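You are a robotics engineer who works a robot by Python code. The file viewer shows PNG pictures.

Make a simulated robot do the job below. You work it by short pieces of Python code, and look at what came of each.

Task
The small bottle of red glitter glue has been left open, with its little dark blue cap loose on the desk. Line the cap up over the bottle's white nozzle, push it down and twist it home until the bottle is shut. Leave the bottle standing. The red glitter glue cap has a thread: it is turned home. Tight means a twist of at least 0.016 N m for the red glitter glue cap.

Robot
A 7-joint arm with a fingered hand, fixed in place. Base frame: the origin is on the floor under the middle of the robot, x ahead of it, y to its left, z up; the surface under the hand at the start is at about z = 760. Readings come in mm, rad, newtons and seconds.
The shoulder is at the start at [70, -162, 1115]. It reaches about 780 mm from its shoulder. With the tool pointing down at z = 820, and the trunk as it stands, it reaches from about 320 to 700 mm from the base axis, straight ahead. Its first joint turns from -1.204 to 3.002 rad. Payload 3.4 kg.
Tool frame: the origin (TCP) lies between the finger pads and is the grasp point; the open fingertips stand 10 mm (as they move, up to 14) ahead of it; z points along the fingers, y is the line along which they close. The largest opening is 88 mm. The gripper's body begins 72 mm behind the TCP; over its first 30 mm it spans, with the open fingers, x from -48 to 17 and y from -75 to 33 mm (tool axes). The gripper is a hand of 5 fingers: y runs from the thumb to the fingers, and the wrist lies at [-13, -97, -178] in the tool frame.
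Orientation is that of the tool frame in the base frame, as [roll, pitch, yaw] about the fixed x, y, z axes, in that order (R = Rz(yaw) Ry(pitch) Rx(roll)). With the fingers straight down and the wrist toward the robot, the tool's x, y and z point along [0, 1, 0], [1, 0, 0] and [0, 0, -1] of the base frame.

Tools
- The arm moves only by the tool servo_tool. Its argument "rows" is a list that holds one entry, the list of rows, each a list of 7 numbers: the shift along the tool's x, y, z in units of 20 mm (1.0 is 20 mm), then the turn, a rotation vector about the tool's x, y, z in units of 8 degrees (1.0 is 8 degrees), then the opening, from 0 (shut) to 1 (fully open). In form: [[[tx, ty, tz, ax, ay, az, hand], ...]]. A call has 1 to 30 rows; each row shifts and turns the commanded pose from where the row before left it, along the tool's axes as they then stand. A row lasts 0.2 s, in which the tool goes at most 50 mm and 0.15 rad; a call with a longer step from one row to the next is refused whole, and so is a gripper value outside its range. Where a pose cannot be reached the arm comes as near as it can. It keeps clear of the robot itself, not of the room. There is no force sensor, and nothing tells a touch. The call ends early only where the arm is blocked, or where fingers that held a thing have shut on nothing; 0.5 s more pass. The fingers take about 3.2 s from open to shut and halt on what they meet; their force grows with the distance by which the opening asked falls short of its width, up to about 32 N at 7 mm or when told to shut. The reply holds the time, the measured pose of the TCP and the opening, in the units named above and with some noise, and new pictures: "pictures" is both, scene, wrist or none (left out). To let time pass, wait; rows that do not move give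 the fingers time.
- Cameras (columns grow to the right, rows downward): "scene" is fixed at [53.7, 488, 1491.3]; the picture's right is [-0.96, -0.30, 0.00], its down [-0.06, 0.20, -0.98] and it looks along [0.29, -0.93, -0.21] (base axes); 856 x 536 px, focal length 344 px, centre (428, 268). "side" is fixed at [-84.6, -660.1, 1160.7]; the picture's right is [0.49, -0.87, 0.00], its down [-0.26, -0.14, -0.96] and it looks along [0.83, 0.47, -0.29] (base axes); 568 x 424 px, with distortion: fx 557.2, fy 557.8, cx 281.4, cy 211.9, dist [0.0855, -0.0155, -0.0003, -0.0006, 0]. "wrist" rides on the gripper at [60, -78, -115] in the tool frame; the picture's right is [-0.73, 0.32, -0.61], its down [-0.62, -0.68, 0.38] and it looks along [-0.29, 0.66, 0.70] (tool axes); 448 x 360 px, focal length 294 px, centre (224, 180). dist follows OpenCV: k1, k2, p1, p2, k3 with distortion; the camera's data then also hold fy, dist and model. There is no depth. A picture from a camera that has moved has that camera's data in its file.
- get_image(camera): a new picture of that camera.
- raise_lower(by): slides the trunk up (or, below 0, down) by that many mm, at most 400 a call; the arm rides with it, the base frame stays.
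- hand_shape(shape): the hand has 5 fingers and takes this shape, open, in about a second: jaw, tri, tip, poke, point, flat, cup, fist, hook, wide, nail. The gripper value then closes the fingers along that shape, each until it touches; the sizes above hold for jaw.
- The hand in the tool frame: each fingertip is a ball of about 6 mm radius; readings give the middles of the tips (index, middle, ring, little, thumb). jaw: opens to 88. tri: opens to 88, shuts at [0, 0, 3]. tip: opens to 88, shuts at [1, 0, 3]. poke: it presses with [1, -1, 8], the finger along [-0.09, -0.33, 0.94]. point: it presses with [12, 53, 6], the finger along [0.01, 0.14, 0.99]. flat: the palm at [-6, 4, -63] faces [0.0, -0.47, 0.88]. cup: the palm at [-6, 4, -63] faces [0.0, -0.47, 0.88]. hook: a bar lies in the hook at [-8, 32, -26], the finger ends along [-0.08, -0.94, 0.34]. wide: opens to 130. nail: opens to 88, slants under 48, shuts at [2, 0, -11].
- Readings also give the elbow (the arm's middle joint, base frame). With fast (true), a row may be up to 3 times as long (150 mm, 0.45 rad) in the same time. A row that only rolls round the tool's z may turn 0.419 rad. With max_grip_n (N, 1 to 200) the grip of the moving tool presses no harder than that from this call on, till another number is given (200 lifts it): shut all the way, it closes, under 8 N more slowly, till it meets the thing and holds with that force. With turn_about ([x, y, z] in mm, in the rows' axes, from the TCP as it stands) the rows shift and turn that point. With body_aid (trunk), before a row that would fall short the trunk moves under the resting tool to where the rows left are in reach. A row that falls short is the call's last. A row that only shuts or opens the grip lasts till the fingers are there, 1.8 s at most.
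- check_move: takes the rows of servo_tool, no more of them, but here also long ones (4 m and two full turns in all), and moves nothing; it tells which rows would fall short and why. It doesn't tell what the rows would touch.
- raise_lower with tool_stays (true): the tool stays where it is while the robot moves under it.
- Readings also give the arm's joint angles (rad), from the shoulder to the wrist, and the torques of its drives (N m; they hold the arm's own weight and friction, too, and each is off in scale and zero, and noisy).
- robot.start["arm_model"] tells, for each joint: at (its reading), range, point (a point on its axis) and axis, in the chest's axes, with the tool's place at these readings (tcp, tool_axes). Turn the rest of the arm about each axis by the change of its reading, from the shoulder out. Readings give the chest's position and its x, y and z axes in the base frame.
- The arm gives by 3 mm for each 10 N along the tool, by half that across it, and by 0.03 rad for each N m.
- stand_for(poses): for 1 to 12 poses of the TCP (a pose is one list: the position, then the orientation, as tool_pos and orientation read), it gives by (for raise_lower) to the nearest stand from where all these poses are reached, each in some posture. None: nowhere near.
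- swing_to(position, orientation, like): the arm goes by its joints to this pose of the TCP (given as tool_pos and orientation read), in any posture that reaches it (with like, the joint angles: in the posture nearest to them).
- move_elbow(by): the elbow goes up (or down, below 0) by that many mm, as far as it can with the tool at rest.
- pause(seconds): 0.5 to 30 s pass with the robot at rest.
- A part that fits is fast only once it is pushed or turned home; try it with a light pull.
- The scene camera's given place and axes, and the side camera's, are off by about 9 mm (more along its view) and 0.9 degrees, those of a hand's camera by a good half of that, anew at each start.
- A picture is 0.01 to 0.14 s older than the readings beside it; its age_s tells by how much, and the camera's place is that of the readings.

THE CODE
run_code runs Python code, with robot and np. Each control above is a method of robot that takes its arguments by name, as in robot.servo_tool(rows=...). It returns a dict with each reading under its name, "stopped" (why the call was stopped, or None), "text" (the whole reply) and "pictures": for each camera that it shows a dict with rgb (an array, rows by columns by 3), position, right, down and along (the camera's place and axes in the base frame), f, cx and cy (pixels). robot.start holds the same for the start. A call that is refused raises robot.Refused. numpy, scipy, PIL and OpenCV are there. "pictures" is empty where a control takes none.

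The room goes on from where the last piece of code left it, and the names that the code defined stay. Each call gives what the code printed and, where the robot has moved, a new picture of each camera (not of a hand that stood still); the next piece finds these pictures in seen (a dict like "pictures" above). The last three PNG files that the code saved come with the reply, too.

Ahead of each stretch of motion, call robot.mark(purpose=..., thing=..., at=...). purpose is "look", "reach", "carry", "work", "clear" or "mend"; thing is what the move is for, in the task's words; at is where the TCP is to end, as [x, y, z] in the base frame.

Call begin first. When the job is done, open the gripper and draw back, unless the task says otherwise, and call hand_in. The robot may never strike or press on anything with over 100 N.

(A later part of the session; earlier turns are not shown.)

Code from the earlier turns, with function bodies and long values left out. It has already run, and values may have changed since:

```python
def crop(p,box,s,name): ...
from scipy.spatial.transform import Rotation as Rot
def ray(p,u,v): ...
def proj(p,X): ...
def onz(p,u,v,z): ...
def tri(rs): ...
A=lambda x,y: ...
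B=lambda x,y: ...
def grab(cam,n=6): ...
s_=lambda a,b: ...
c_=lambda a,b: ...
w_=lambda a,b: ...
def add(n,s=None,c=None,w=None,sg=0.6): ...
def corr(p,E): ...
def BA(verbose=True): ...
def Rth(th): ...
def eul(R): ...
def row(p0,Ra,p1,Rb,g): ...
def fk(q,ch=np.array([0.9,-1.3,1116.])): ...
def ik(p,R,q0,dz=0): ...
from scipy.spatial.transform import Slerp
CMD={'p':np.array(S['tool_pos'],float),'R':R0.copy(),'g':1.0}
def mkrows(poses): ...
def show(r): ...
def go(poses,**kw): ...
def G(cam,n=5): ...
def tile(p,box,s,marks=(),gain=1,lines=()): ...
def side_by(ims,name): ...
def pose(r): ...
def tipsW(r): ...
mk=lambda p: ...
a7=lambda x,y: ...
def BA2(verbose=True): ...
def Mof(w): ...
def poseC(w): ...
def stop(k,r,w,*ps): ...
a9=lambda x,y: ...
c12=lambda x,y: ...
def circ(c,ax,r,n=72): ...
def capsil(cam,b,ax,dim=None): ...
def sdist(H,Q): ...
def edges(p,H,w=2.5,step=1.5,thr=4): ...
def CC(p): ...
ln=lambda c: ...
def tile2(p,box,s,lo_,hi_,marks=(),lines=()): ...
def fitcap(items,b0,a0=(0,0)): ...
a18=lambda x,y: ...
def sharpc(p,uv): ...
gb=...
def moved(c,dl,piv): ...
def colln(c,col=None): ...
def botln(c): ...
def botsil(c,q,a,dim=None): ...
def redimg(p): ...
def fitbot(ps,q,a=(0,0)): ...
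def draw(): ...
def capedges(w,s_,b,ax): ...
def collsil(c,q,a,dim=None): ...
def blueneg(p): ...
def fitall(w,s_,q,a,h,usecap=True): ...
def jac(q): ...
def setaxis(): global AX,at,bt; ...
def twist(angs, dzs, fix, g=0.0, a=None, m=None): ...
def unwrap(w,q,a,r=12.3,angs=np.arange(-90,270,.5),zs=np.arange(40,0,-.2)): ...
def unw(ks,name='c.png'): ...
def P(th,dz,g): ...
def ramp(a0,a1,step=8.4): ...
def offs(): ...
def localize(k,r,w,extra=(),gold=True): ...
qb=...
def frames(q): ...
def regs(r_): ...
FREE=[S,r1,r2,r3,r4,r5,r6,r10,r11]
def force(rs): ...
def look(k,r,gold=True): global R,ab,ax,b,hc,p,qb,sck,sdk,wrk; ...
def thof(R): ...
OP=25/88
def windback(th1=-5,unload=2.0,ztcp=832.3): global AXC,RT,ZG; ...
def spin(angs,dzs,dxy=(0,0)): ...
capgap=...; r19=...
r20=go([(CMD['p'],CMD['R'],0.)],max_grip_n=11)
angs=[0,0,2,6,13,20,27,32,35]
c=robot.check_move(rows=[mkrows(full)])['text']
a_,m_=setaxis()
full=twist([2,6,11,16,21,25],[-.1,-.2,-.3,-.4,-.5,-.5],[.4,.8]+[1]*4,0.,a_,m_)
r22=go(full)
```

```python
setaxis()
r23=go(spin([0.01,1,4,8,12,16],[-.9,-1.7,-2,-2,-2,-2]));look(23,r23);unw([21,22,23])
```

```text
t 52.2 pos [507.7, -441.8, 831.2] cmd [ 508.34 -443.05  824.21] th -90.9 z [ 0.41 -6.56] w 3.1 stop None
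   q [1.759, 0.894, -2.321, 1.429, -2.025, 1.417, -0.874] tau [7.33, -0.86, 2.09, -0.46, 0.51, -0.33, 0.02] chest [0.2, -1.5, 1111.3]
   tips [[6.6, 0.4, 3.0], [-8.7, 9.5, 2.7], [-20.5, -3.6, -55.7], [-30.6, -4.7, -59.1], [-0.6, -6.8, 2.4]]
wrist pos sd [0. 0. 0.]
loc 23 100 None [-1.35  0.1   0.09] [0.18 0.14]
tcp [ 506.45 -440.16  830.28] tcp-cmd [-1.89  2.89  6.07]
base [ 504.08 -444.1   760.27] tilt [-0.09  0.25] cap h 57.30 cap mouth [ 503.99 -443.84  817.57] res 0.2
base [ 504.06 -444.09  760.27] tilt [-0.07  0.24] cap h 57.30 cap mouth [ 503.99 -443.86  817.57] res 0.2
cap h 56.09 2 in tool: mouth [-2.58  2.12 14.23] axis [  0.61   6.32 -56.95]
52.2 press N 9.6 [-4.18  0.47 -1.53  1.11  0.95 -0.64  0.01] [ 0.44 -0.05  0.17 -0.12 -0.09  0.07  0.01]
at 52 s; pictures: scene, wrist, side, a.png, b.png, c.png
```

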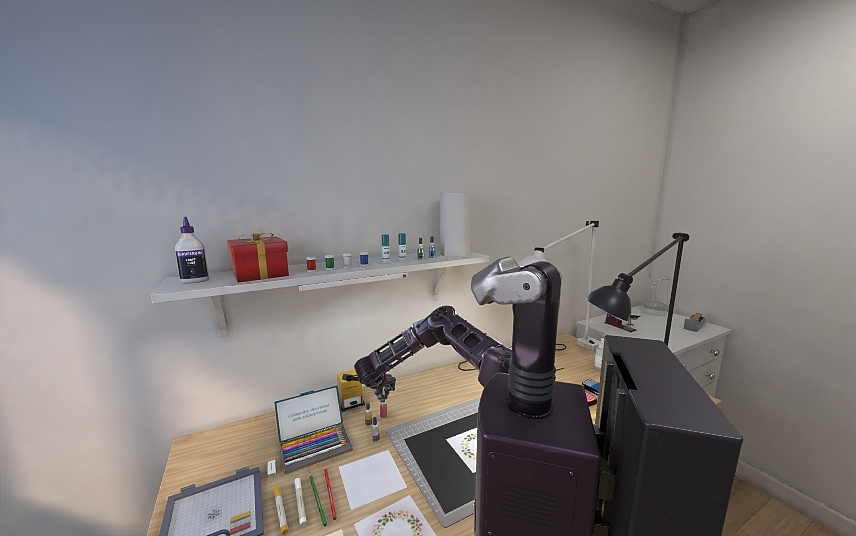

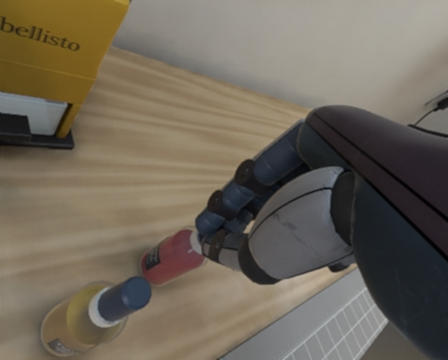

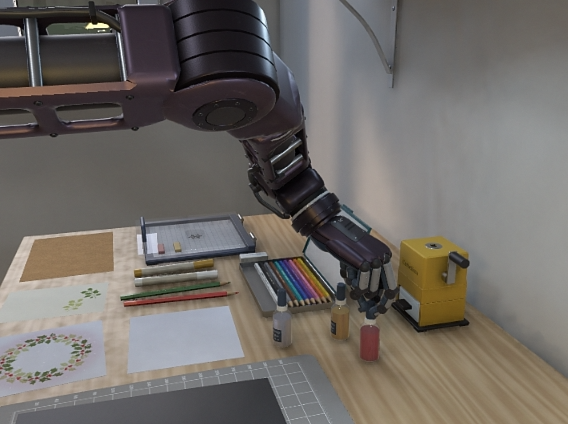

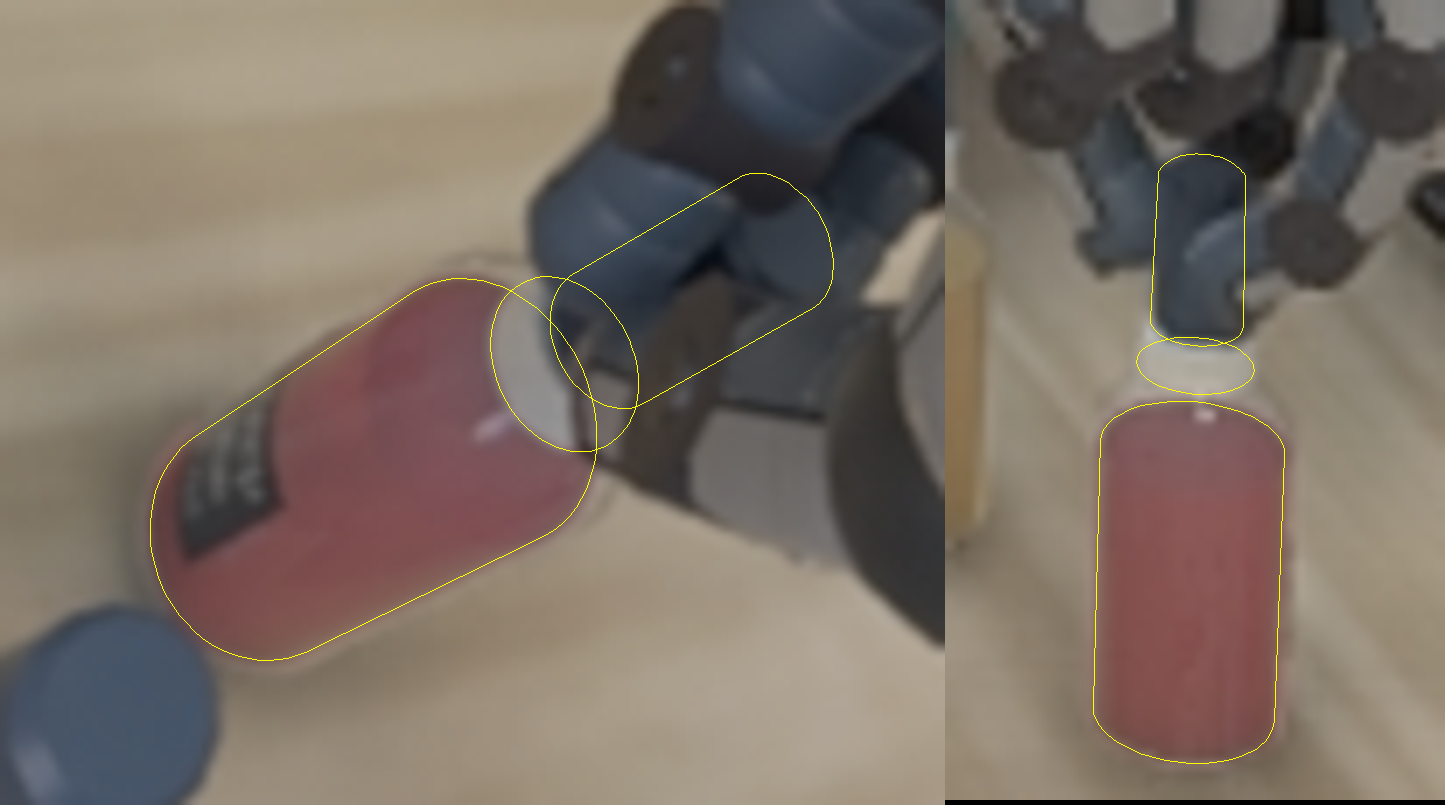

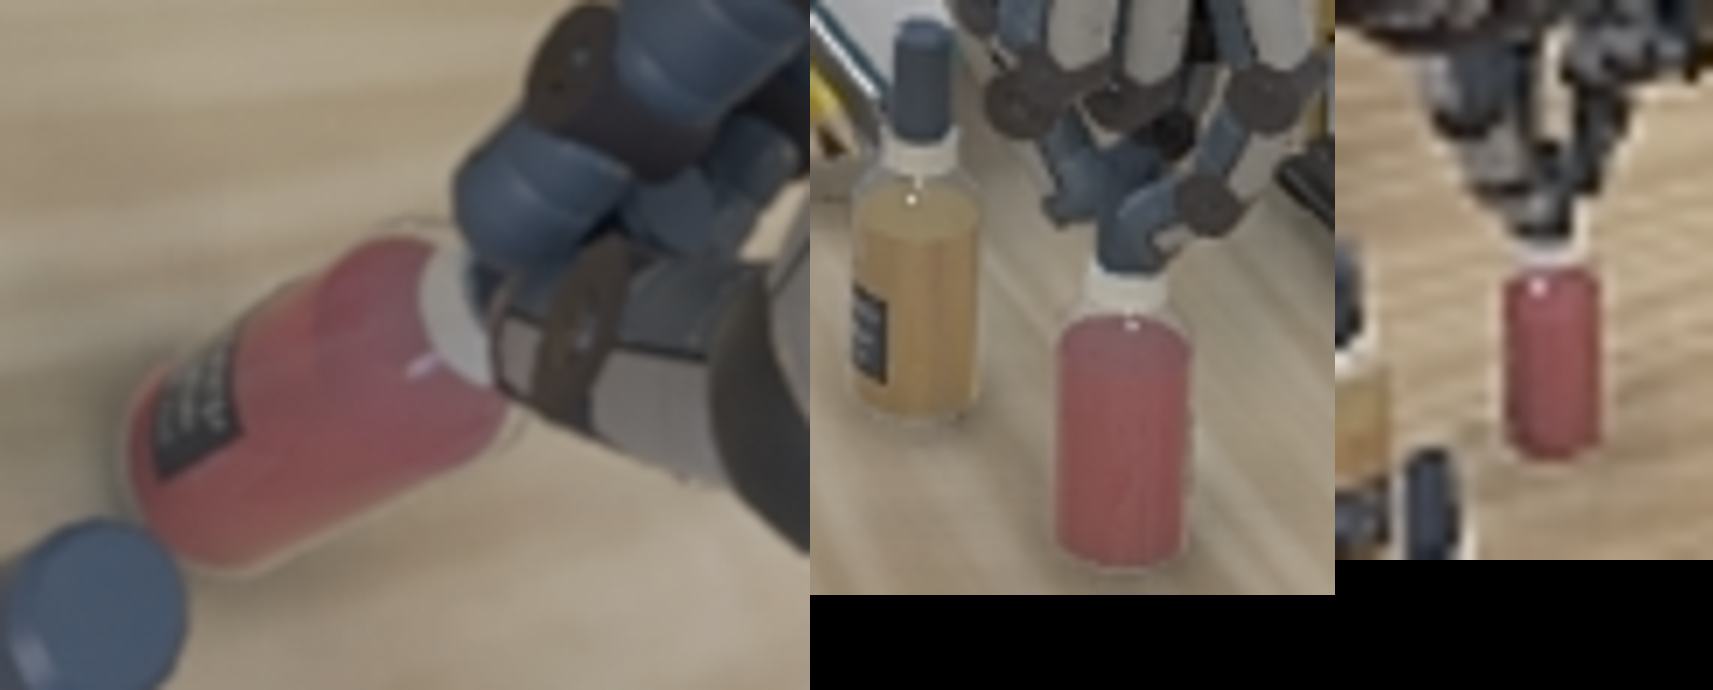

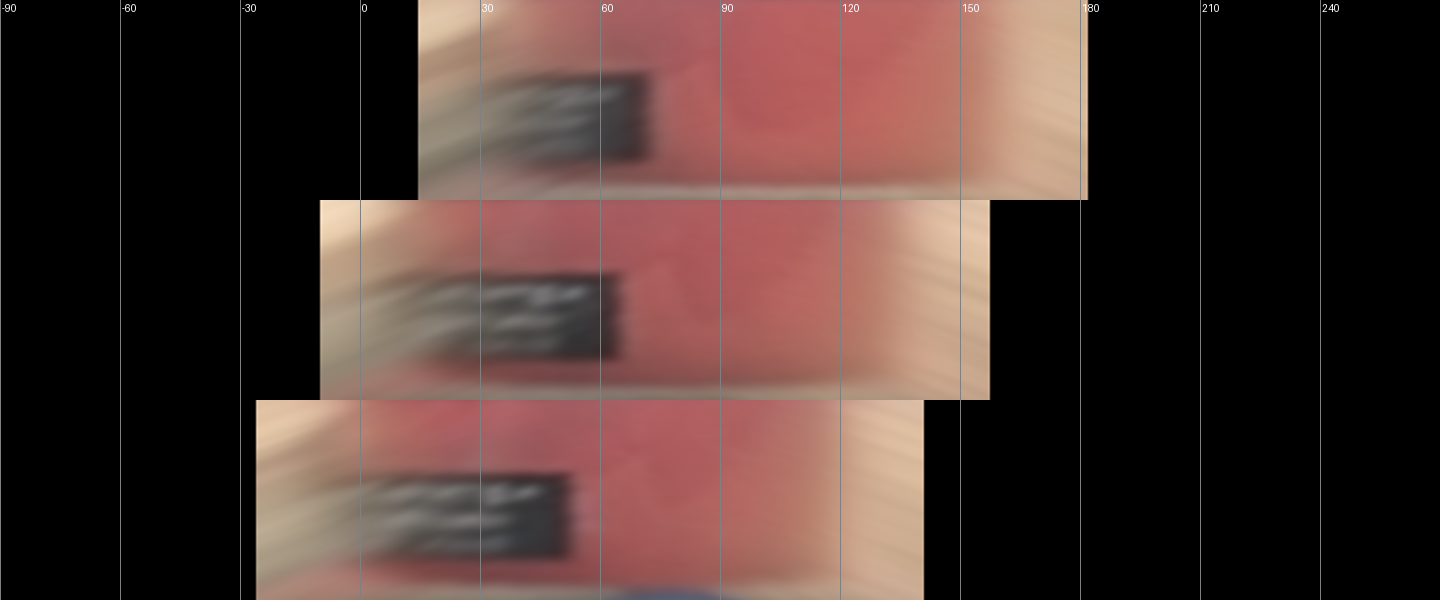

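```python
setaxis()
full=spin([0.5,2,5,9,13,17,20],[-.8,-1.5,-1.8,-1.9,-2,-2,-2])
c=robot.check_move(rows=[mkrows(full)])['text'];print(c)
if c.startswith('every row'):
    r24=go(full);look(24,r24);unw([22,23,24])
```

```text
every row is in reach
fingertips at the last pose, as now bent (base frame): [[515.0, -447.0, 821.0], [496.0, -450.0, 822.0], [492.0, -426.0, 878.0], [483.0, -421.0, 882.0], [510.0, -437.0, 821.0]]
t 53.9 pos [508.7, -442.3, 827.9] cmd [ 509.44 -444.13  822.21] th -111.0 z [-1.54 -6.42] w 2.9 stop None
   q [1.773, 0.691, -2.525, 1.161, -1.637, 1.417, -0.742] tau [9.14, -1.13, 2.21, -1.21, 0.48, -0.21, -0.02] chest [0.7, -0.9, 1111.6]
   tips [[6.3, 0.0, 1.9], [-7.7, 11.2, 3.3], [-20.5, -3.6, -55.7], [-30.6, -4.7, -59.1], [0.4, -5.5, 2.4]]
wrist pos sd [0. 0. 0.]
loc 24 78 None [-0.5   0.17  0.19] [0.14 0.  ]
tcp [ 508.   -441.47  827.69] tcp-cmd [-1.44  2.66  5.47]
base [ 503.86 -443.76  760.54] tilt [-2.15 -0.4 ] cap h 57.30 cap mouth [ 501.71 -444.16  817.8 ] res 0.21
base [ 503.87 -443.75  760.53] tilt [-2.18 -0.44] cap h 57.30 cap mouth [ 501.69 -444.19  817.78] res 0.24
cap h 57.86 5 in tool: mouth [-5.08  3.73  9.75] axis [ -1.05   7.65 -56.78]
53.9 press N 8.6 [-3.71  0.12 -0.21  1.23  0.87 -0.57 -0.03] [ 0.44 -0.06  0.07 -0.16 -0.09  0.08  0.01]
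at 54 s; pictures: scene, wrist, side, a.png, b.png, c.png
```

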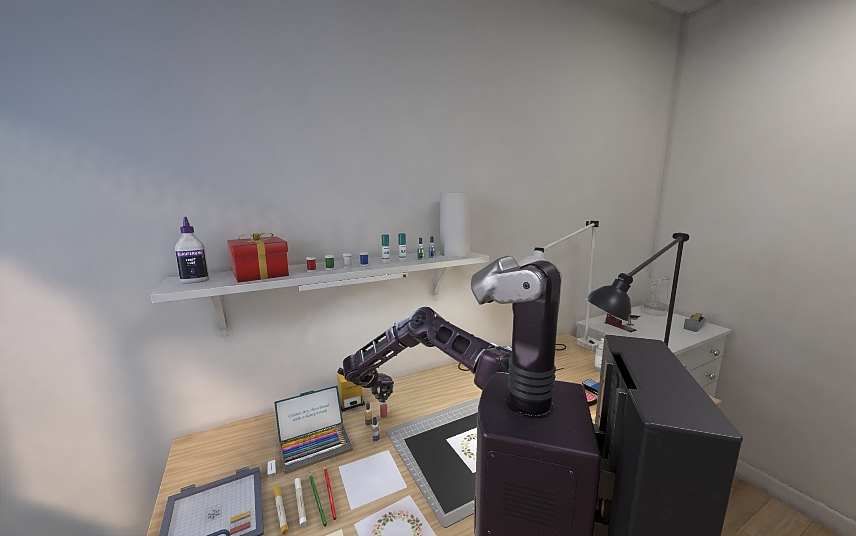

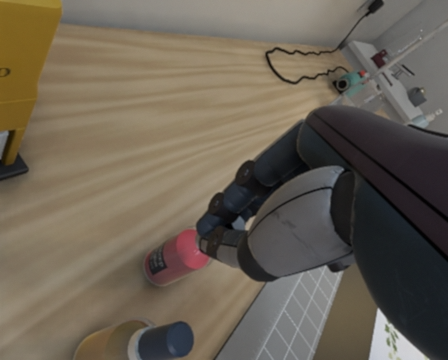

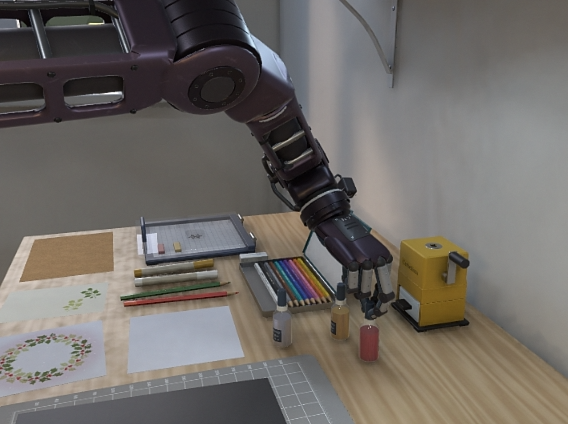

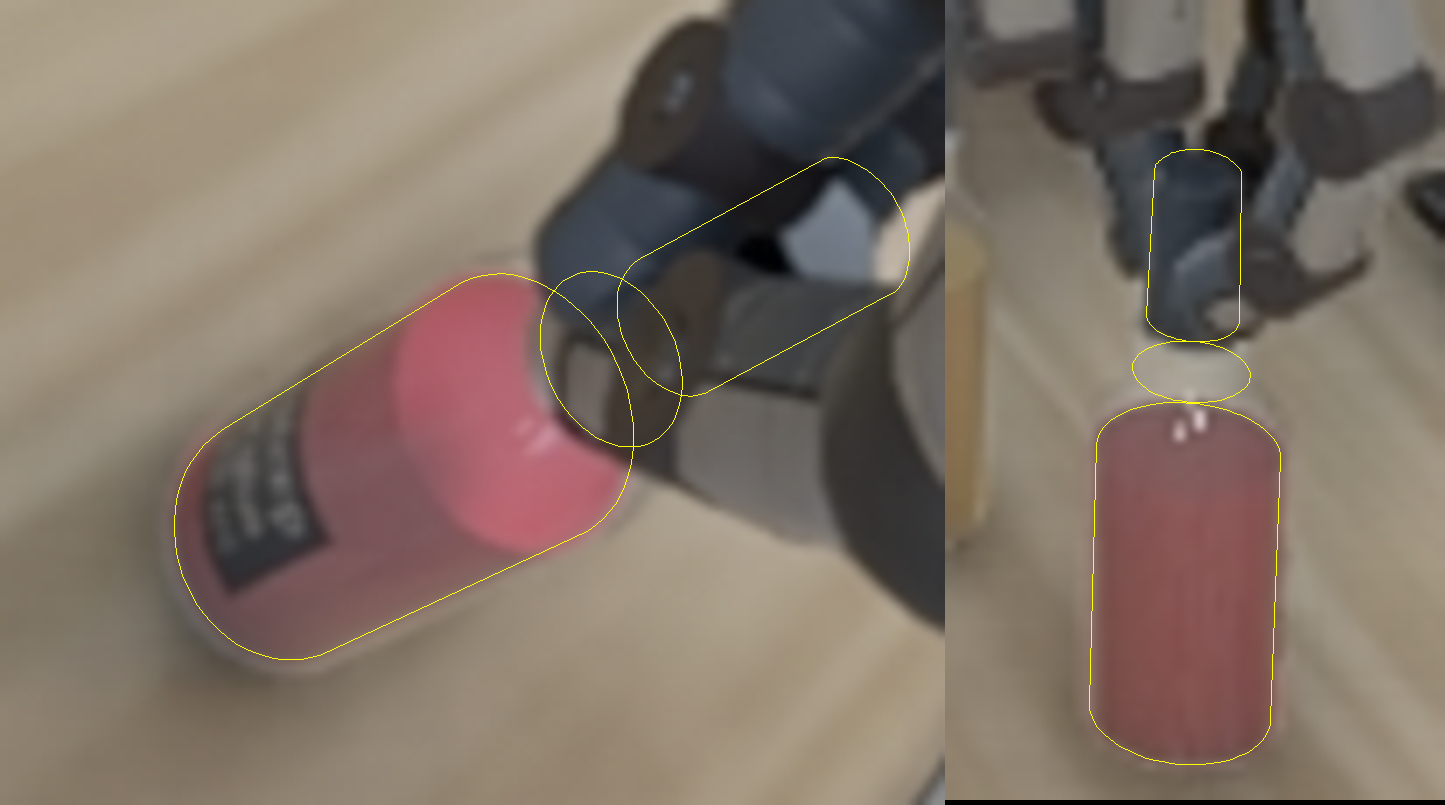

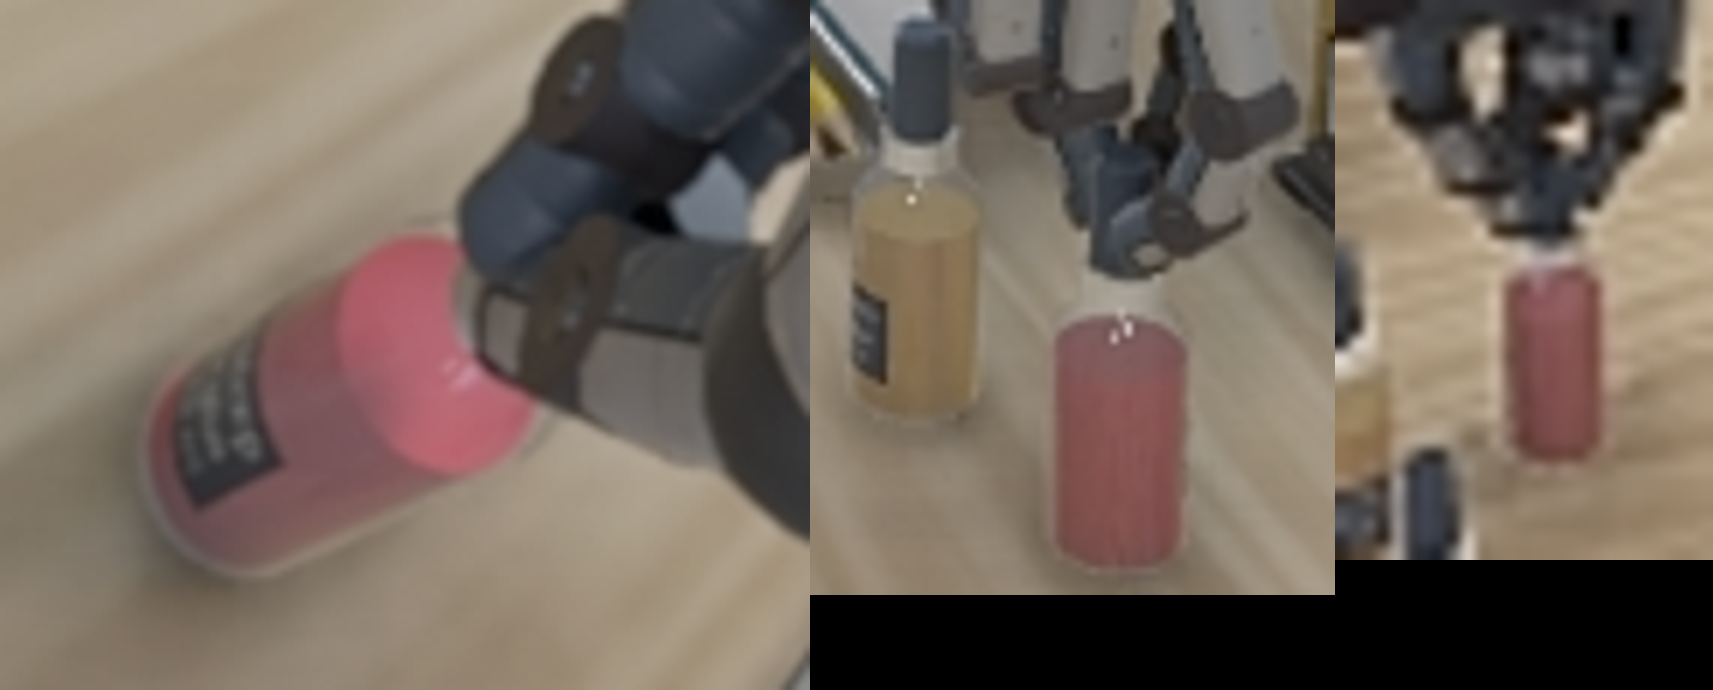

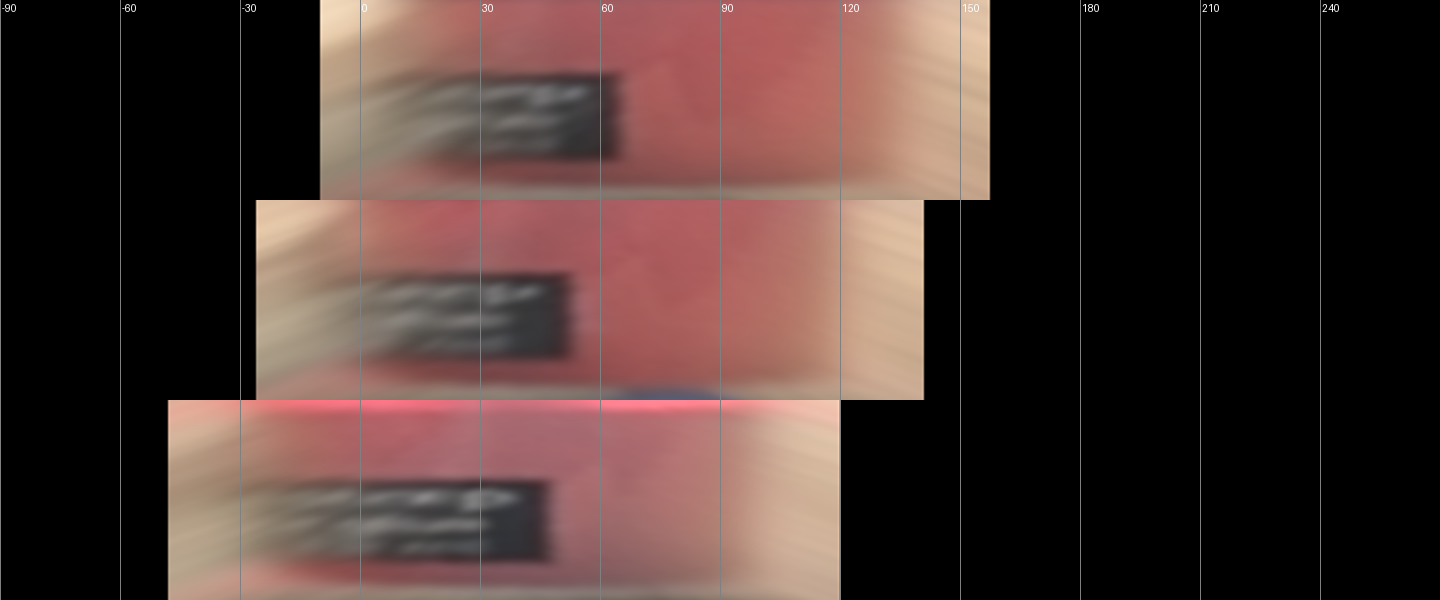

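```python
qb,ab=fitbot([wrk,sdk],qb)
GT=np.array([0.8,0.2,3.0])
RT1=Rot.from_rotvec(np.cross([np.radians(1),np.radians(4.6),-1],[0,0,-1])).as_matrix()
Pa,Ra=CMD['p'].copy(),CMD['R'].copy();Rb=Rth(-100)@RT1
Pb=np.r_[np.array([504.0,-443.9])-[-1.9,2.4],832.0-3]-Rb@GT;print(Pb-Pa)
sl=Slerp([0,1],Rot.from_matrix([Ra,Rb]))
poses=[(Pa+[0,0,.8],Ra,OP),(Pa+[0,0,2],Ra,OP),(Pa+[0,0,3],Ra,OP),(Pa+[0,0,3.8],Ra,OP)]
P4=poses[-1][0]
poses+=[(P4+(Pb-P4)*s,sl(s).as_matrix(),OP) for s in(.15,.45,.8,1)]
c=robot.check_move(rows=[mkrows(poses)])['text'];print(c)
if c.startswith('every row'):
    robot.mark(purpose='reach',thing='dark blue cap: fresh grip for the last tightening',at=[float(v) for v in Pb])
    r25=go(poses);look(25,r25);dc=offs();unw([23,24,25]);print('red',capgap(wrk,qb),'gold',capgap(wrk,gb))
```

```text
bottle base [ 503.59 -443.95  760.42] tilt deg [-0.76  0.58] at z+58 [ 502.82 -443.37  818.41] res 0.21 [76, 48]
[-4.3  -1.59  9.75]
every row is in reach
fingertips at the last pose, as now bent (base frame): [[510.0, -446.0, 832.0], [494.0, -455.0, 832.0], [484.0, -433.0, 888.0], [474.0, -430.0, 892.0], [505.0, -439.0, 832.0]]
t 57.4 pos [505.0, -444.9, 832.9] cmd [ 505.14 -445.72  831.96] th -100.1 z [ 0.07 -4.87] w 26.2 stop None
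   q [1.862, 0.778, -2.559, 1.342, -1.768, 1.328, -0.787] tau [12.4, -1.62, 2.63, -2.32, -0.36, 0.28, -0.01] chest [1.6, -2.5, 1111.9]
   tips [[7.5, 18.4, 2.9], [-7.8, 17.6, 3.4], [-20.7, -6.6, -47.4], [-29.5, -7.1, -52.3], [-0.2, -19.4, 2.3]]
wrist pos sd [0. 0. 0.]
loc 25 99 None [-0.11 -0.35  0.1 ] [0.2  0.08]
tcp [ 504.71 -444.19  832.88] tcp-cmd [-0.43  1.53  0.92]
base [ 503.57 -444.07  760.5 ] tilt [-0.   -0.06] cap h 57.30 cap mouth [ 503.56 -444.13  817.8 ] res 0.19
base [ 503.58 -444.07  760.49] tilt [-0.03 -0.08] cap h 57.30 cap mouth [ 503.56 -444.14  817.79] res 0.2
cap h 56.21 16 in tool: mouth [-1.4  -1.19 16.11] axis [  0.91   4.87 -57.09]
57.4 press N 0.2 [ 0.33  0.42 -0.22 -0.1   0.03 -0.05 -0.02] [ 0.43 -0.08  0.11 -0.15 -0.08  0.07  0.01]
grip pt in tool [-1.19 -0.07  3.  ] shift [-1.92  0.62  0.  ]
red [ 503.41 -444.26   56.33] gold [ 532.63 -391.35   56.75]
at 57 s; pictures: scene, wrist, side, a.png, b.png, c.png
```

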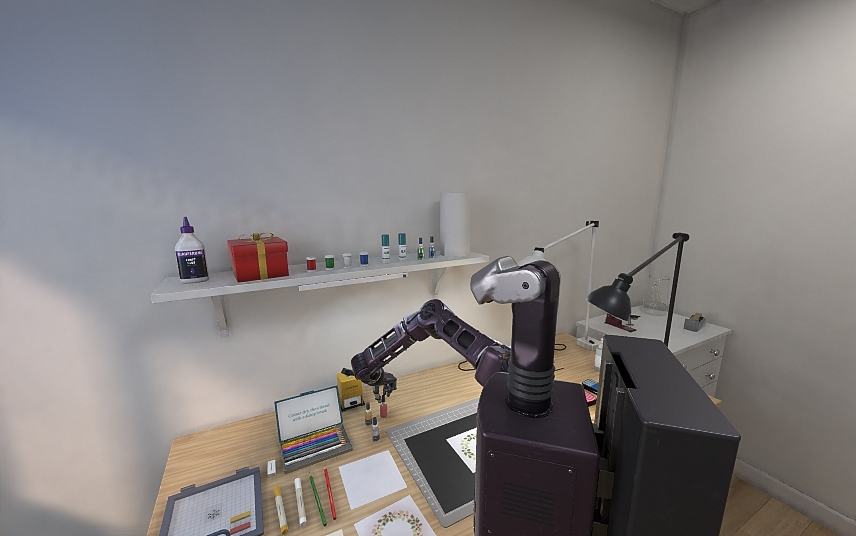

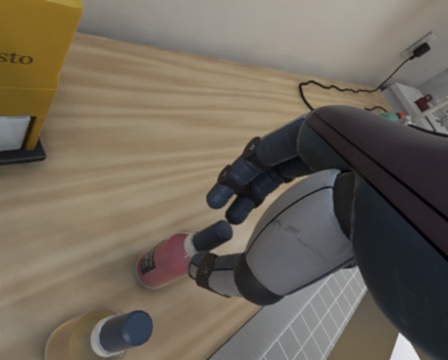

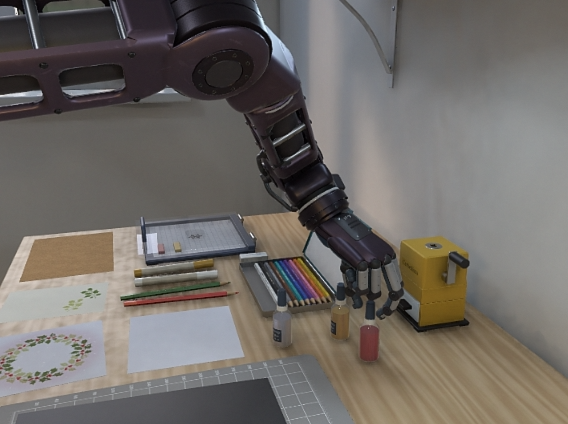

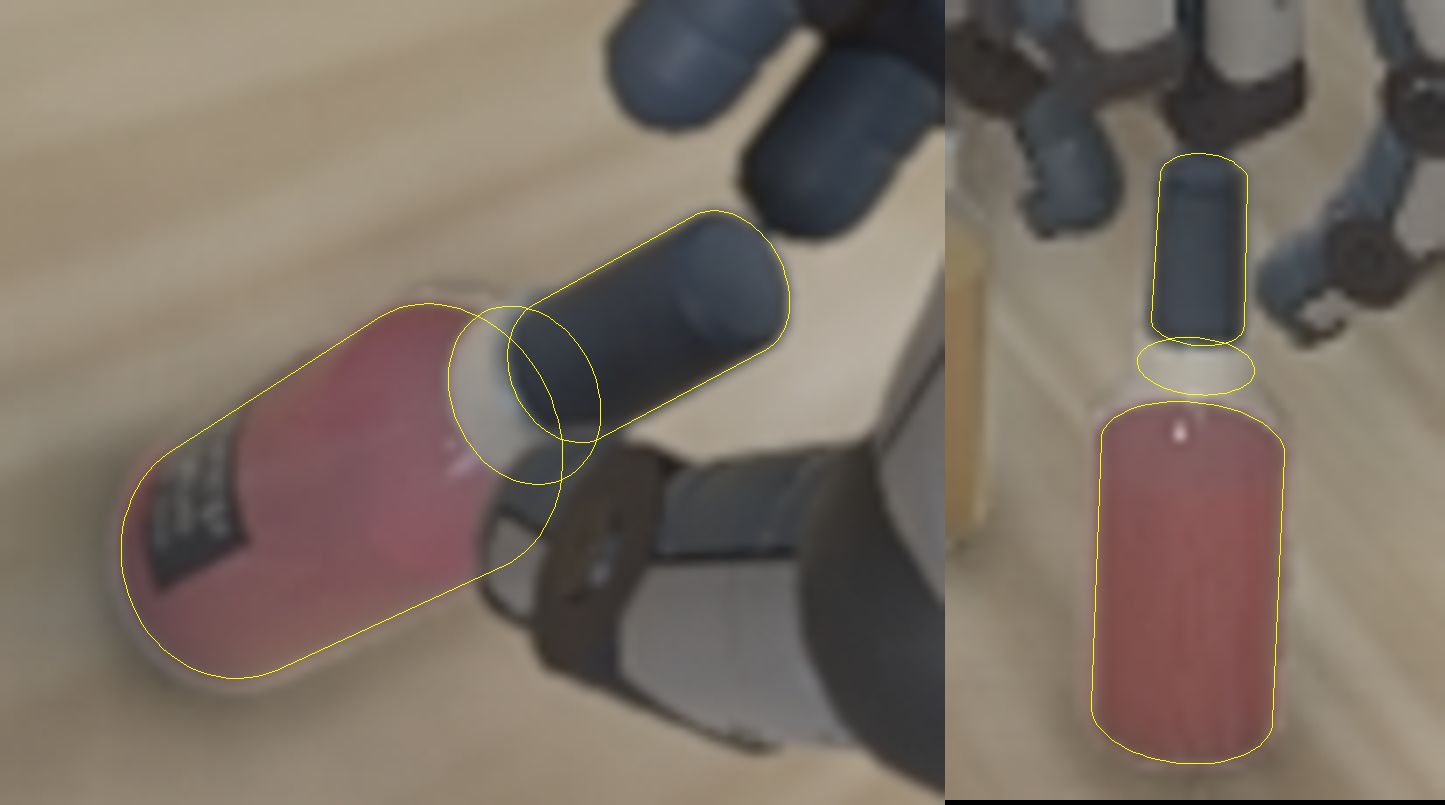

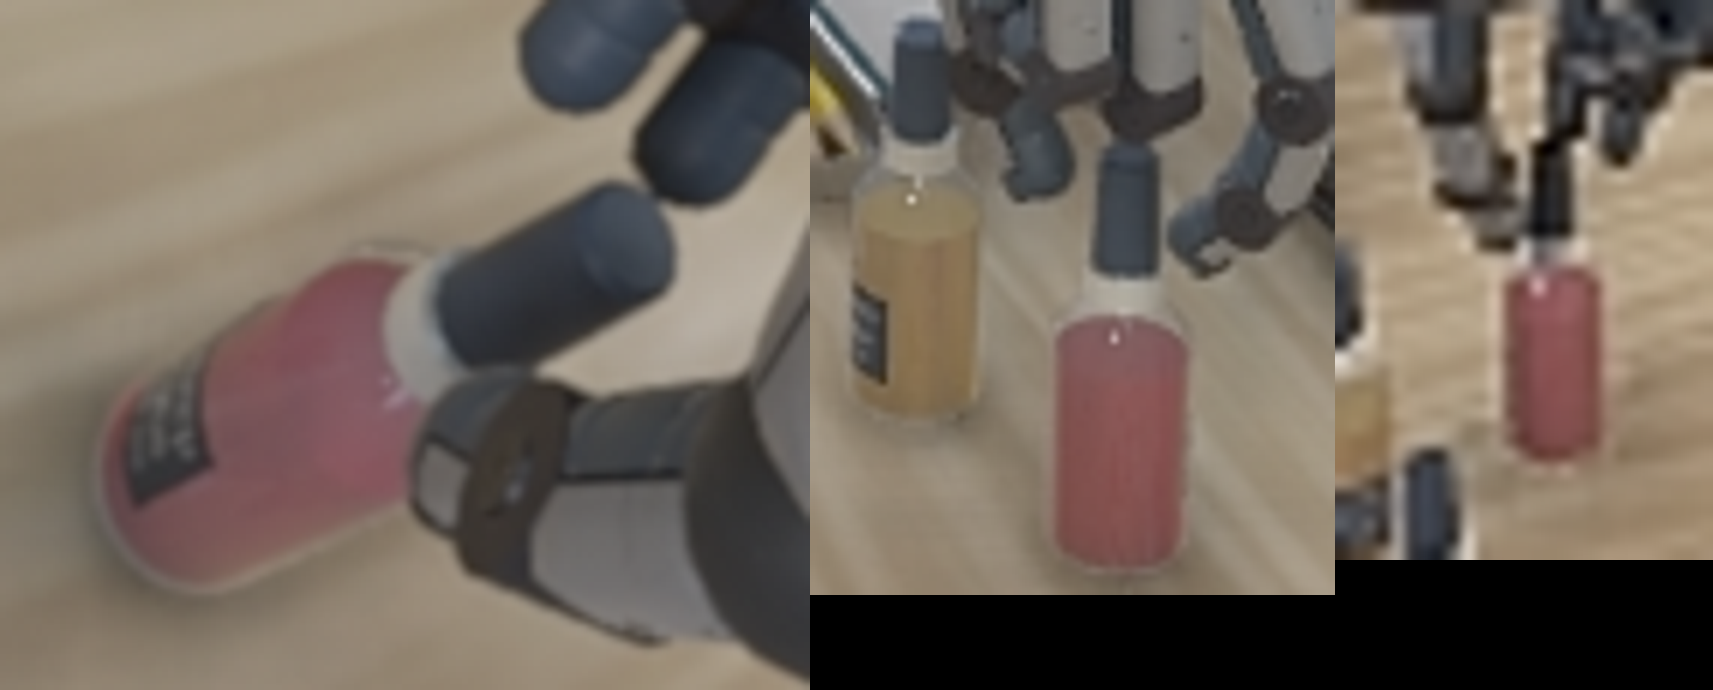

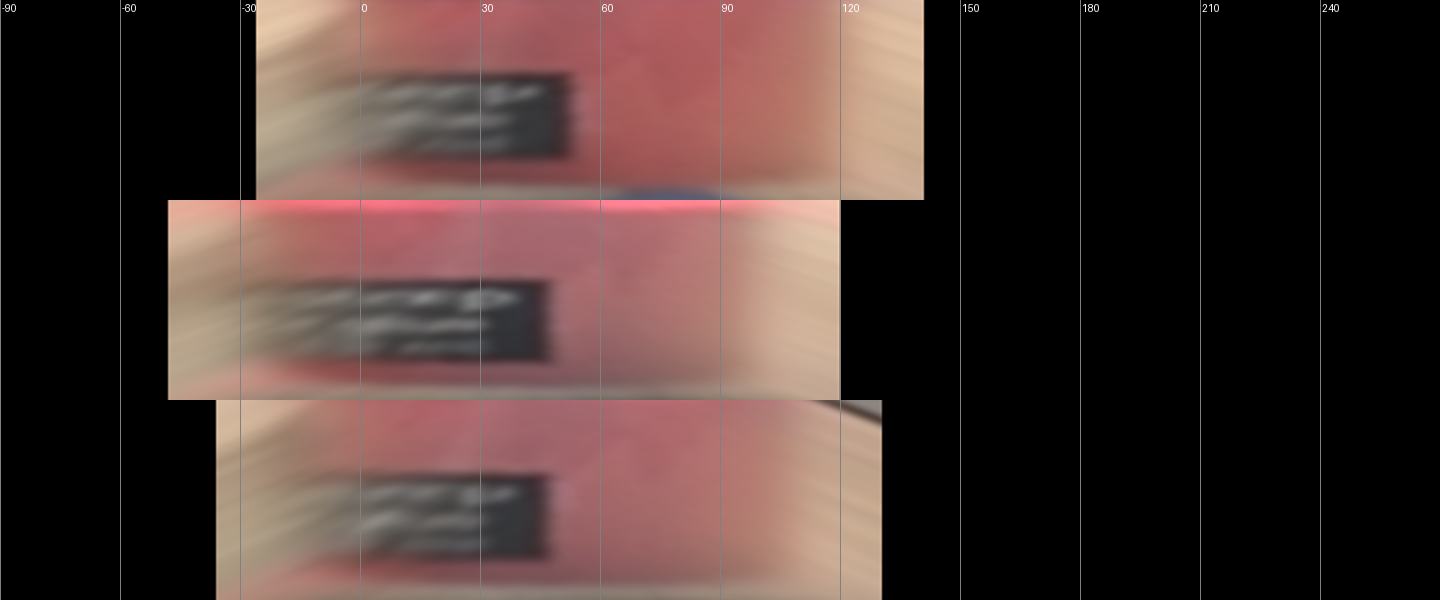

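```python
FREE.append(r25)
r26=go([(CMD['p'],CMD['R'],0.)],max_grip_n=15);look(26,r26);unw([25,26])
```

```text
t 59.1 pos [505.1, -444.9, 832.9] cmd [ 505.14 -445.72  831.96] th -100.1 z [ 0.07 -4.87] w 2.3 stop None
   q [1.862, 0.778, -2.559, 1.342, -1.768, 1.328, -0.787] tau [12.31, -2.33, 2.86, -2.2, -0.39, 0.35, 0.03] chest [1.6, -2.4, 1111.9]
   tips [[7.7, 6.6, 2.7], [-7.1, 6.0, 3.9], [-20.1, -5.6, -50.6], [-30.0, -5.8, -56.6], [0.7, -8.8, 2.0]]
wrist pos sd [0. 0. 0.]
loc 26 99 None [-0.19 -0.57  0.15] [ 0.21 -0.06]
tcp [ 504.72 -444.4   832.93] tcp-cmd [-0.41  1.32  0.97]
base [ 507.63 -445.08  761.04] tilt [-2.51 -0.43] cap h 57.30 cap mouth [ 505.12 -445.52  818.28] res 0.22
base [ 507.72 -445.12  761.07] tilt [-2.62 -0.37] cap h 57.30 cap mouth [ 505.11 -445.49  818.31] res 0.2
cap h 56.07 9 in tool: mouth [ 0.36 -0.35 15.89] axis [ -1.57   5.62 -57.  ]
59.1 press N -0.4 [ 0.09 -0.33  0.01  0.04 -0.01  0.05  0.02] [ 0.43 -0.08  0.11 -0.15 -0.08  0.07  0.01]
at 59 s; pictures: scene, wrist, side, a.png, b.png, c.png
```

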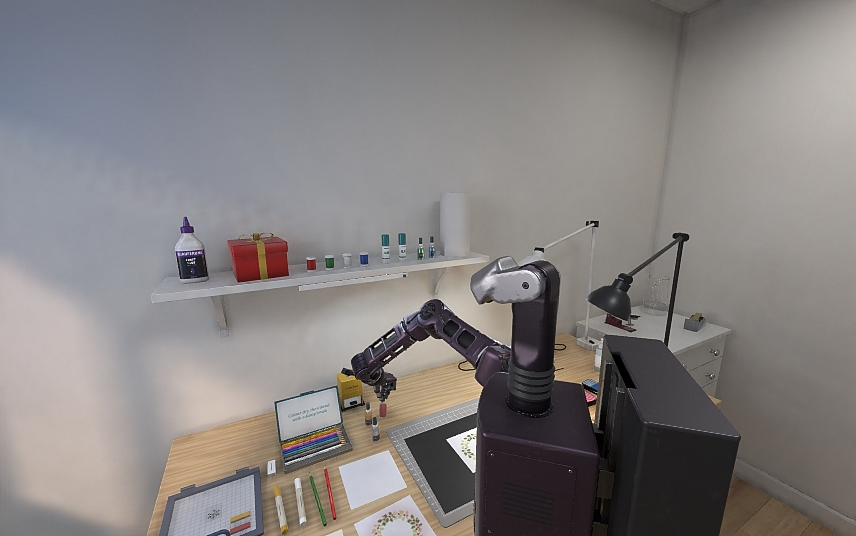

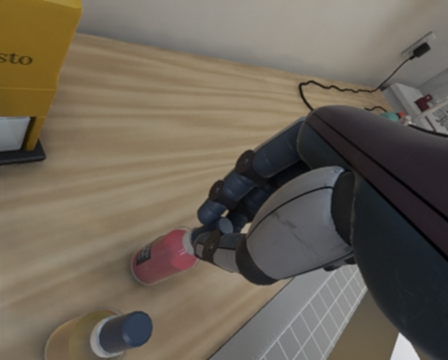

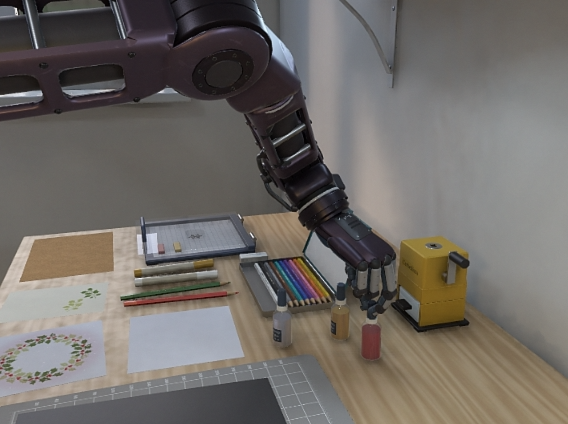

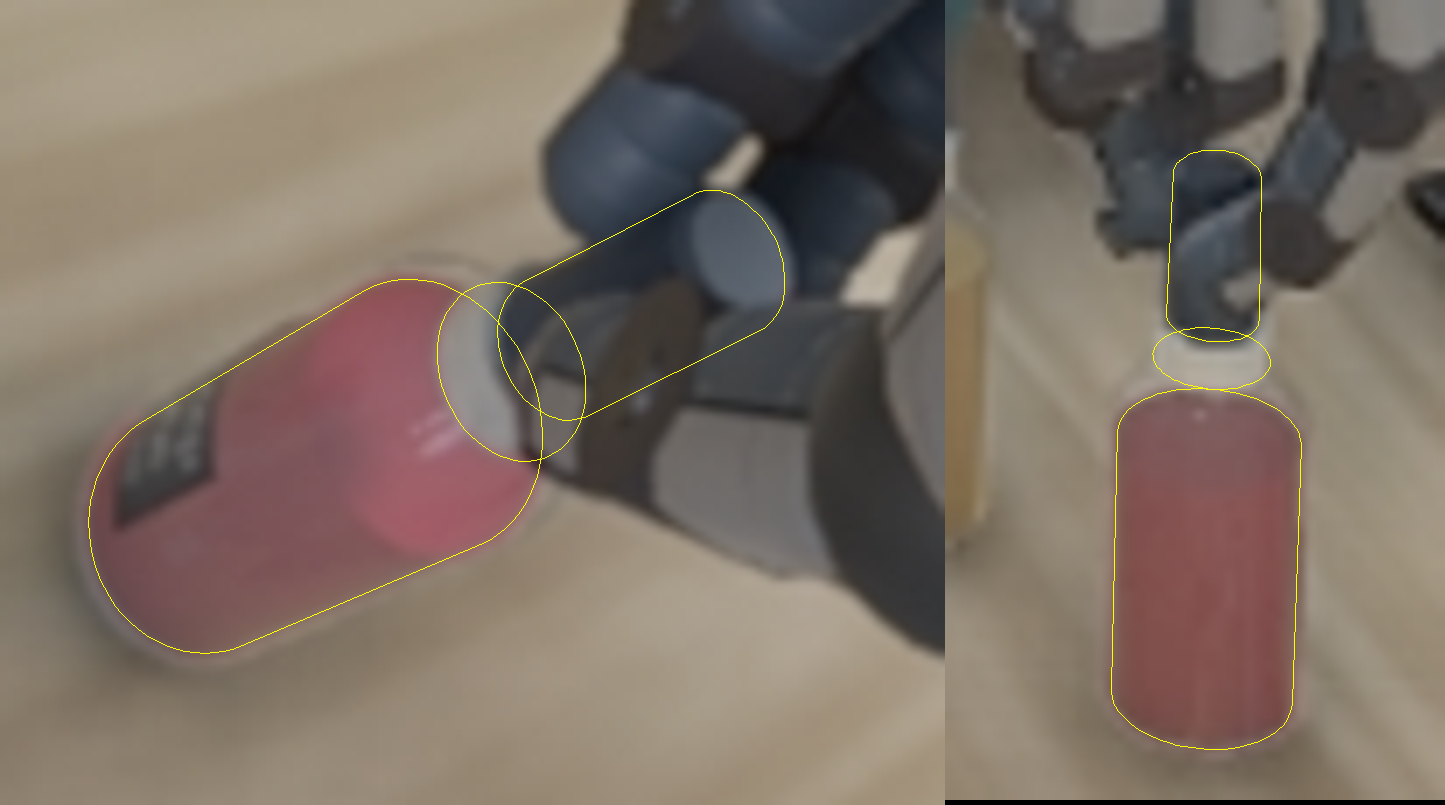

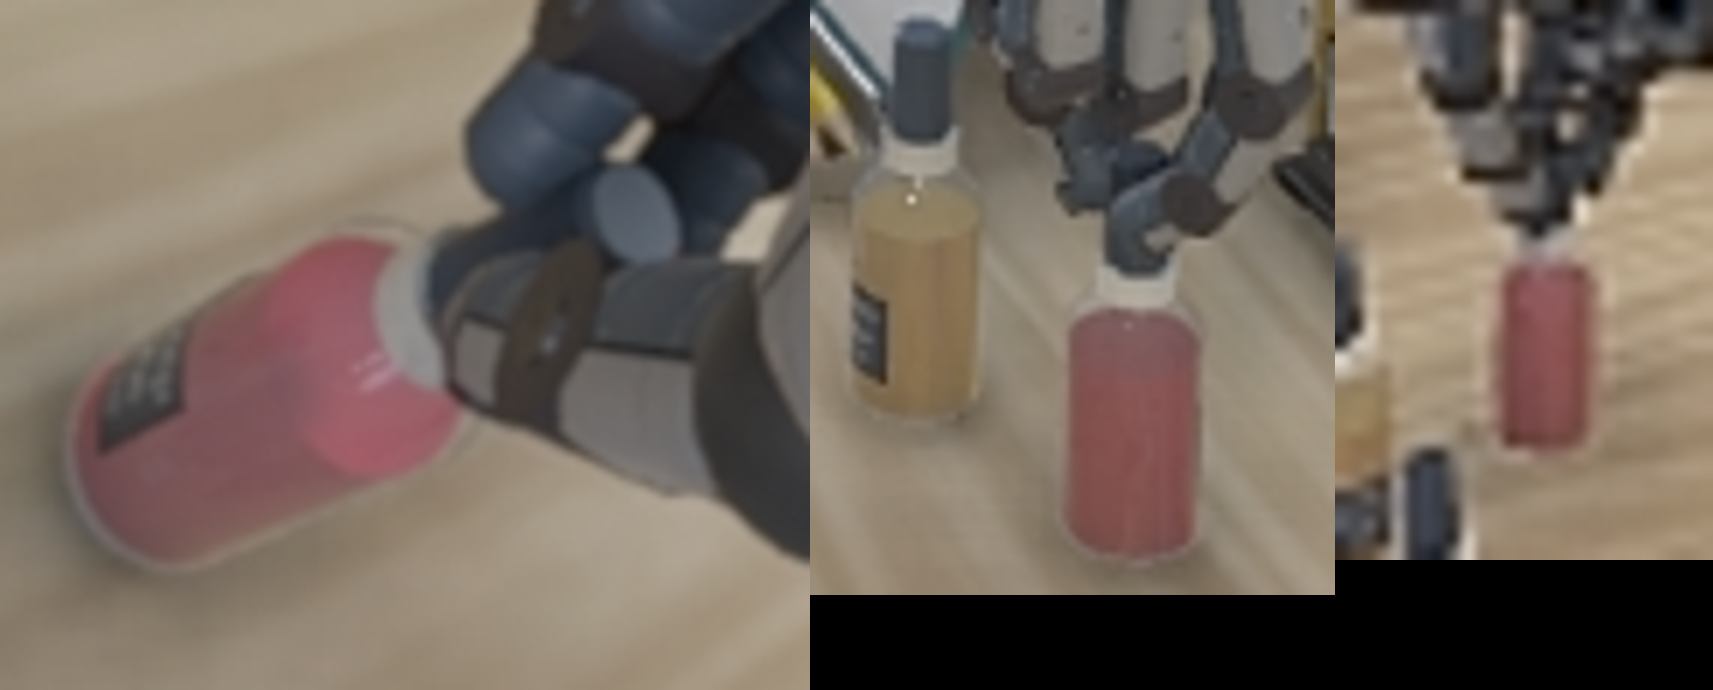

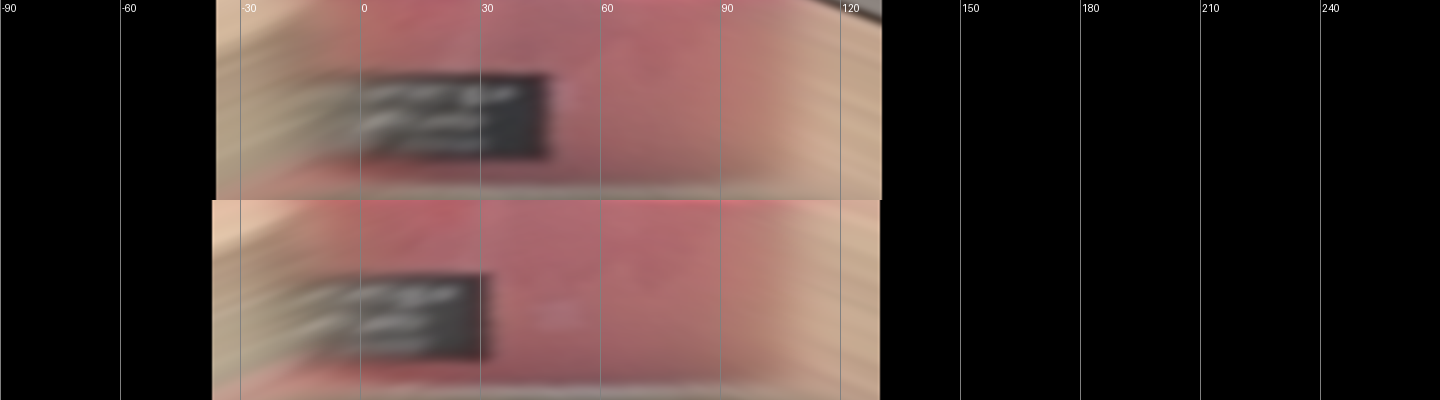

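```python
a_,m_=setaxis()
angs=[0,0]+list(ramp(0,-62))
full=twist(angs,[1.5,3]+[3]*(len(angs)-2),[0,0]+[min(1,(i+1)/6) for i in range(len(angs)-2)],0.,a_,m_)
c=robot.check_move(rows=[mkrows(full)])['text'];print(c)
if c.startswith('every row'):
    robot.mark(purpose='work',thing='dark blue cap: light pull, winding back for the last twist',at=[float(v) for v in full[-1][0]])
    r27=go(full);look(27,r27);qb,ab=fitbot([wrk,sdk],qb);unw([25,26,27])
```

```text
every row is in reach
fingertips at the last pose, as now bent (base frame): [[517.0, -443.0, 835.0], [507.0, -454.0, 834.0], [486.0, -454.0, 888.0], [480.0, -460.0, 893.0], [500.0, -439.0, 834.0]]
t 61.9 pos [506.0, -443.2, 837.2] cmd [ 507.29 -445.63  834.96] th -37.7 z [ 3.44 -4.48] w 3.0 stop None
   q [1.773, 1.271, -2.211, 1.712, -2.426, 0.939, -1.607] tau [8.81, -1.61, 4.84, -0.63, -0.32, 0.06, -0.01] chest [0.0, -2.9, 1113.3]
   tips [[7.7, 6.4, 2.7], [-7.5, 5.8, 3.9], [-21.0, -3.9, -55.2], [-31.2, -4.2, -59.3], [0.7, -8.8, 2.0]]
wrist pos sd [0. 0. 0.]
loc 27 86 None [ 0.05  0.17 -0.05] [ 0.19 -0.13]
tcp [ 505.17 -443.07  836.74] tcp-cmd [-2.12  2.56  1.78]
base [ 505.18 -444.28  764.89] tilt [0.43 0.22] cap h 57.30 cap mouth [ 505.61 -444.06  822.18] res 0.16
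base [ 505.17 -444.28  764.9 ] tilt [0.43 0.24] cap h 57.30 cap mouth [ 505.6  -444.04  822.2 ] res 0.19
cap h 58.63 2 in tool: mouth [-0.18 -0.34 13.25] axis [ -0.89   5.71 -57.01]
61.9 press N 0.2 [ 0.38  0.22  0.1   0.07  0.08  0.1  -0.01] [ 0.44 -0.06  0.33 -0.05 -0.09 -0.01  0.01]
bottle base [ 505.25 -444.25  764.89] tilt deg [0.16 0.22] at z+58 [ 505.41 -444.03  822.89] res 0.2 [74, 50]
at 62 s; pictures: scene, wrist, side, a.png, b.png, c.png
```

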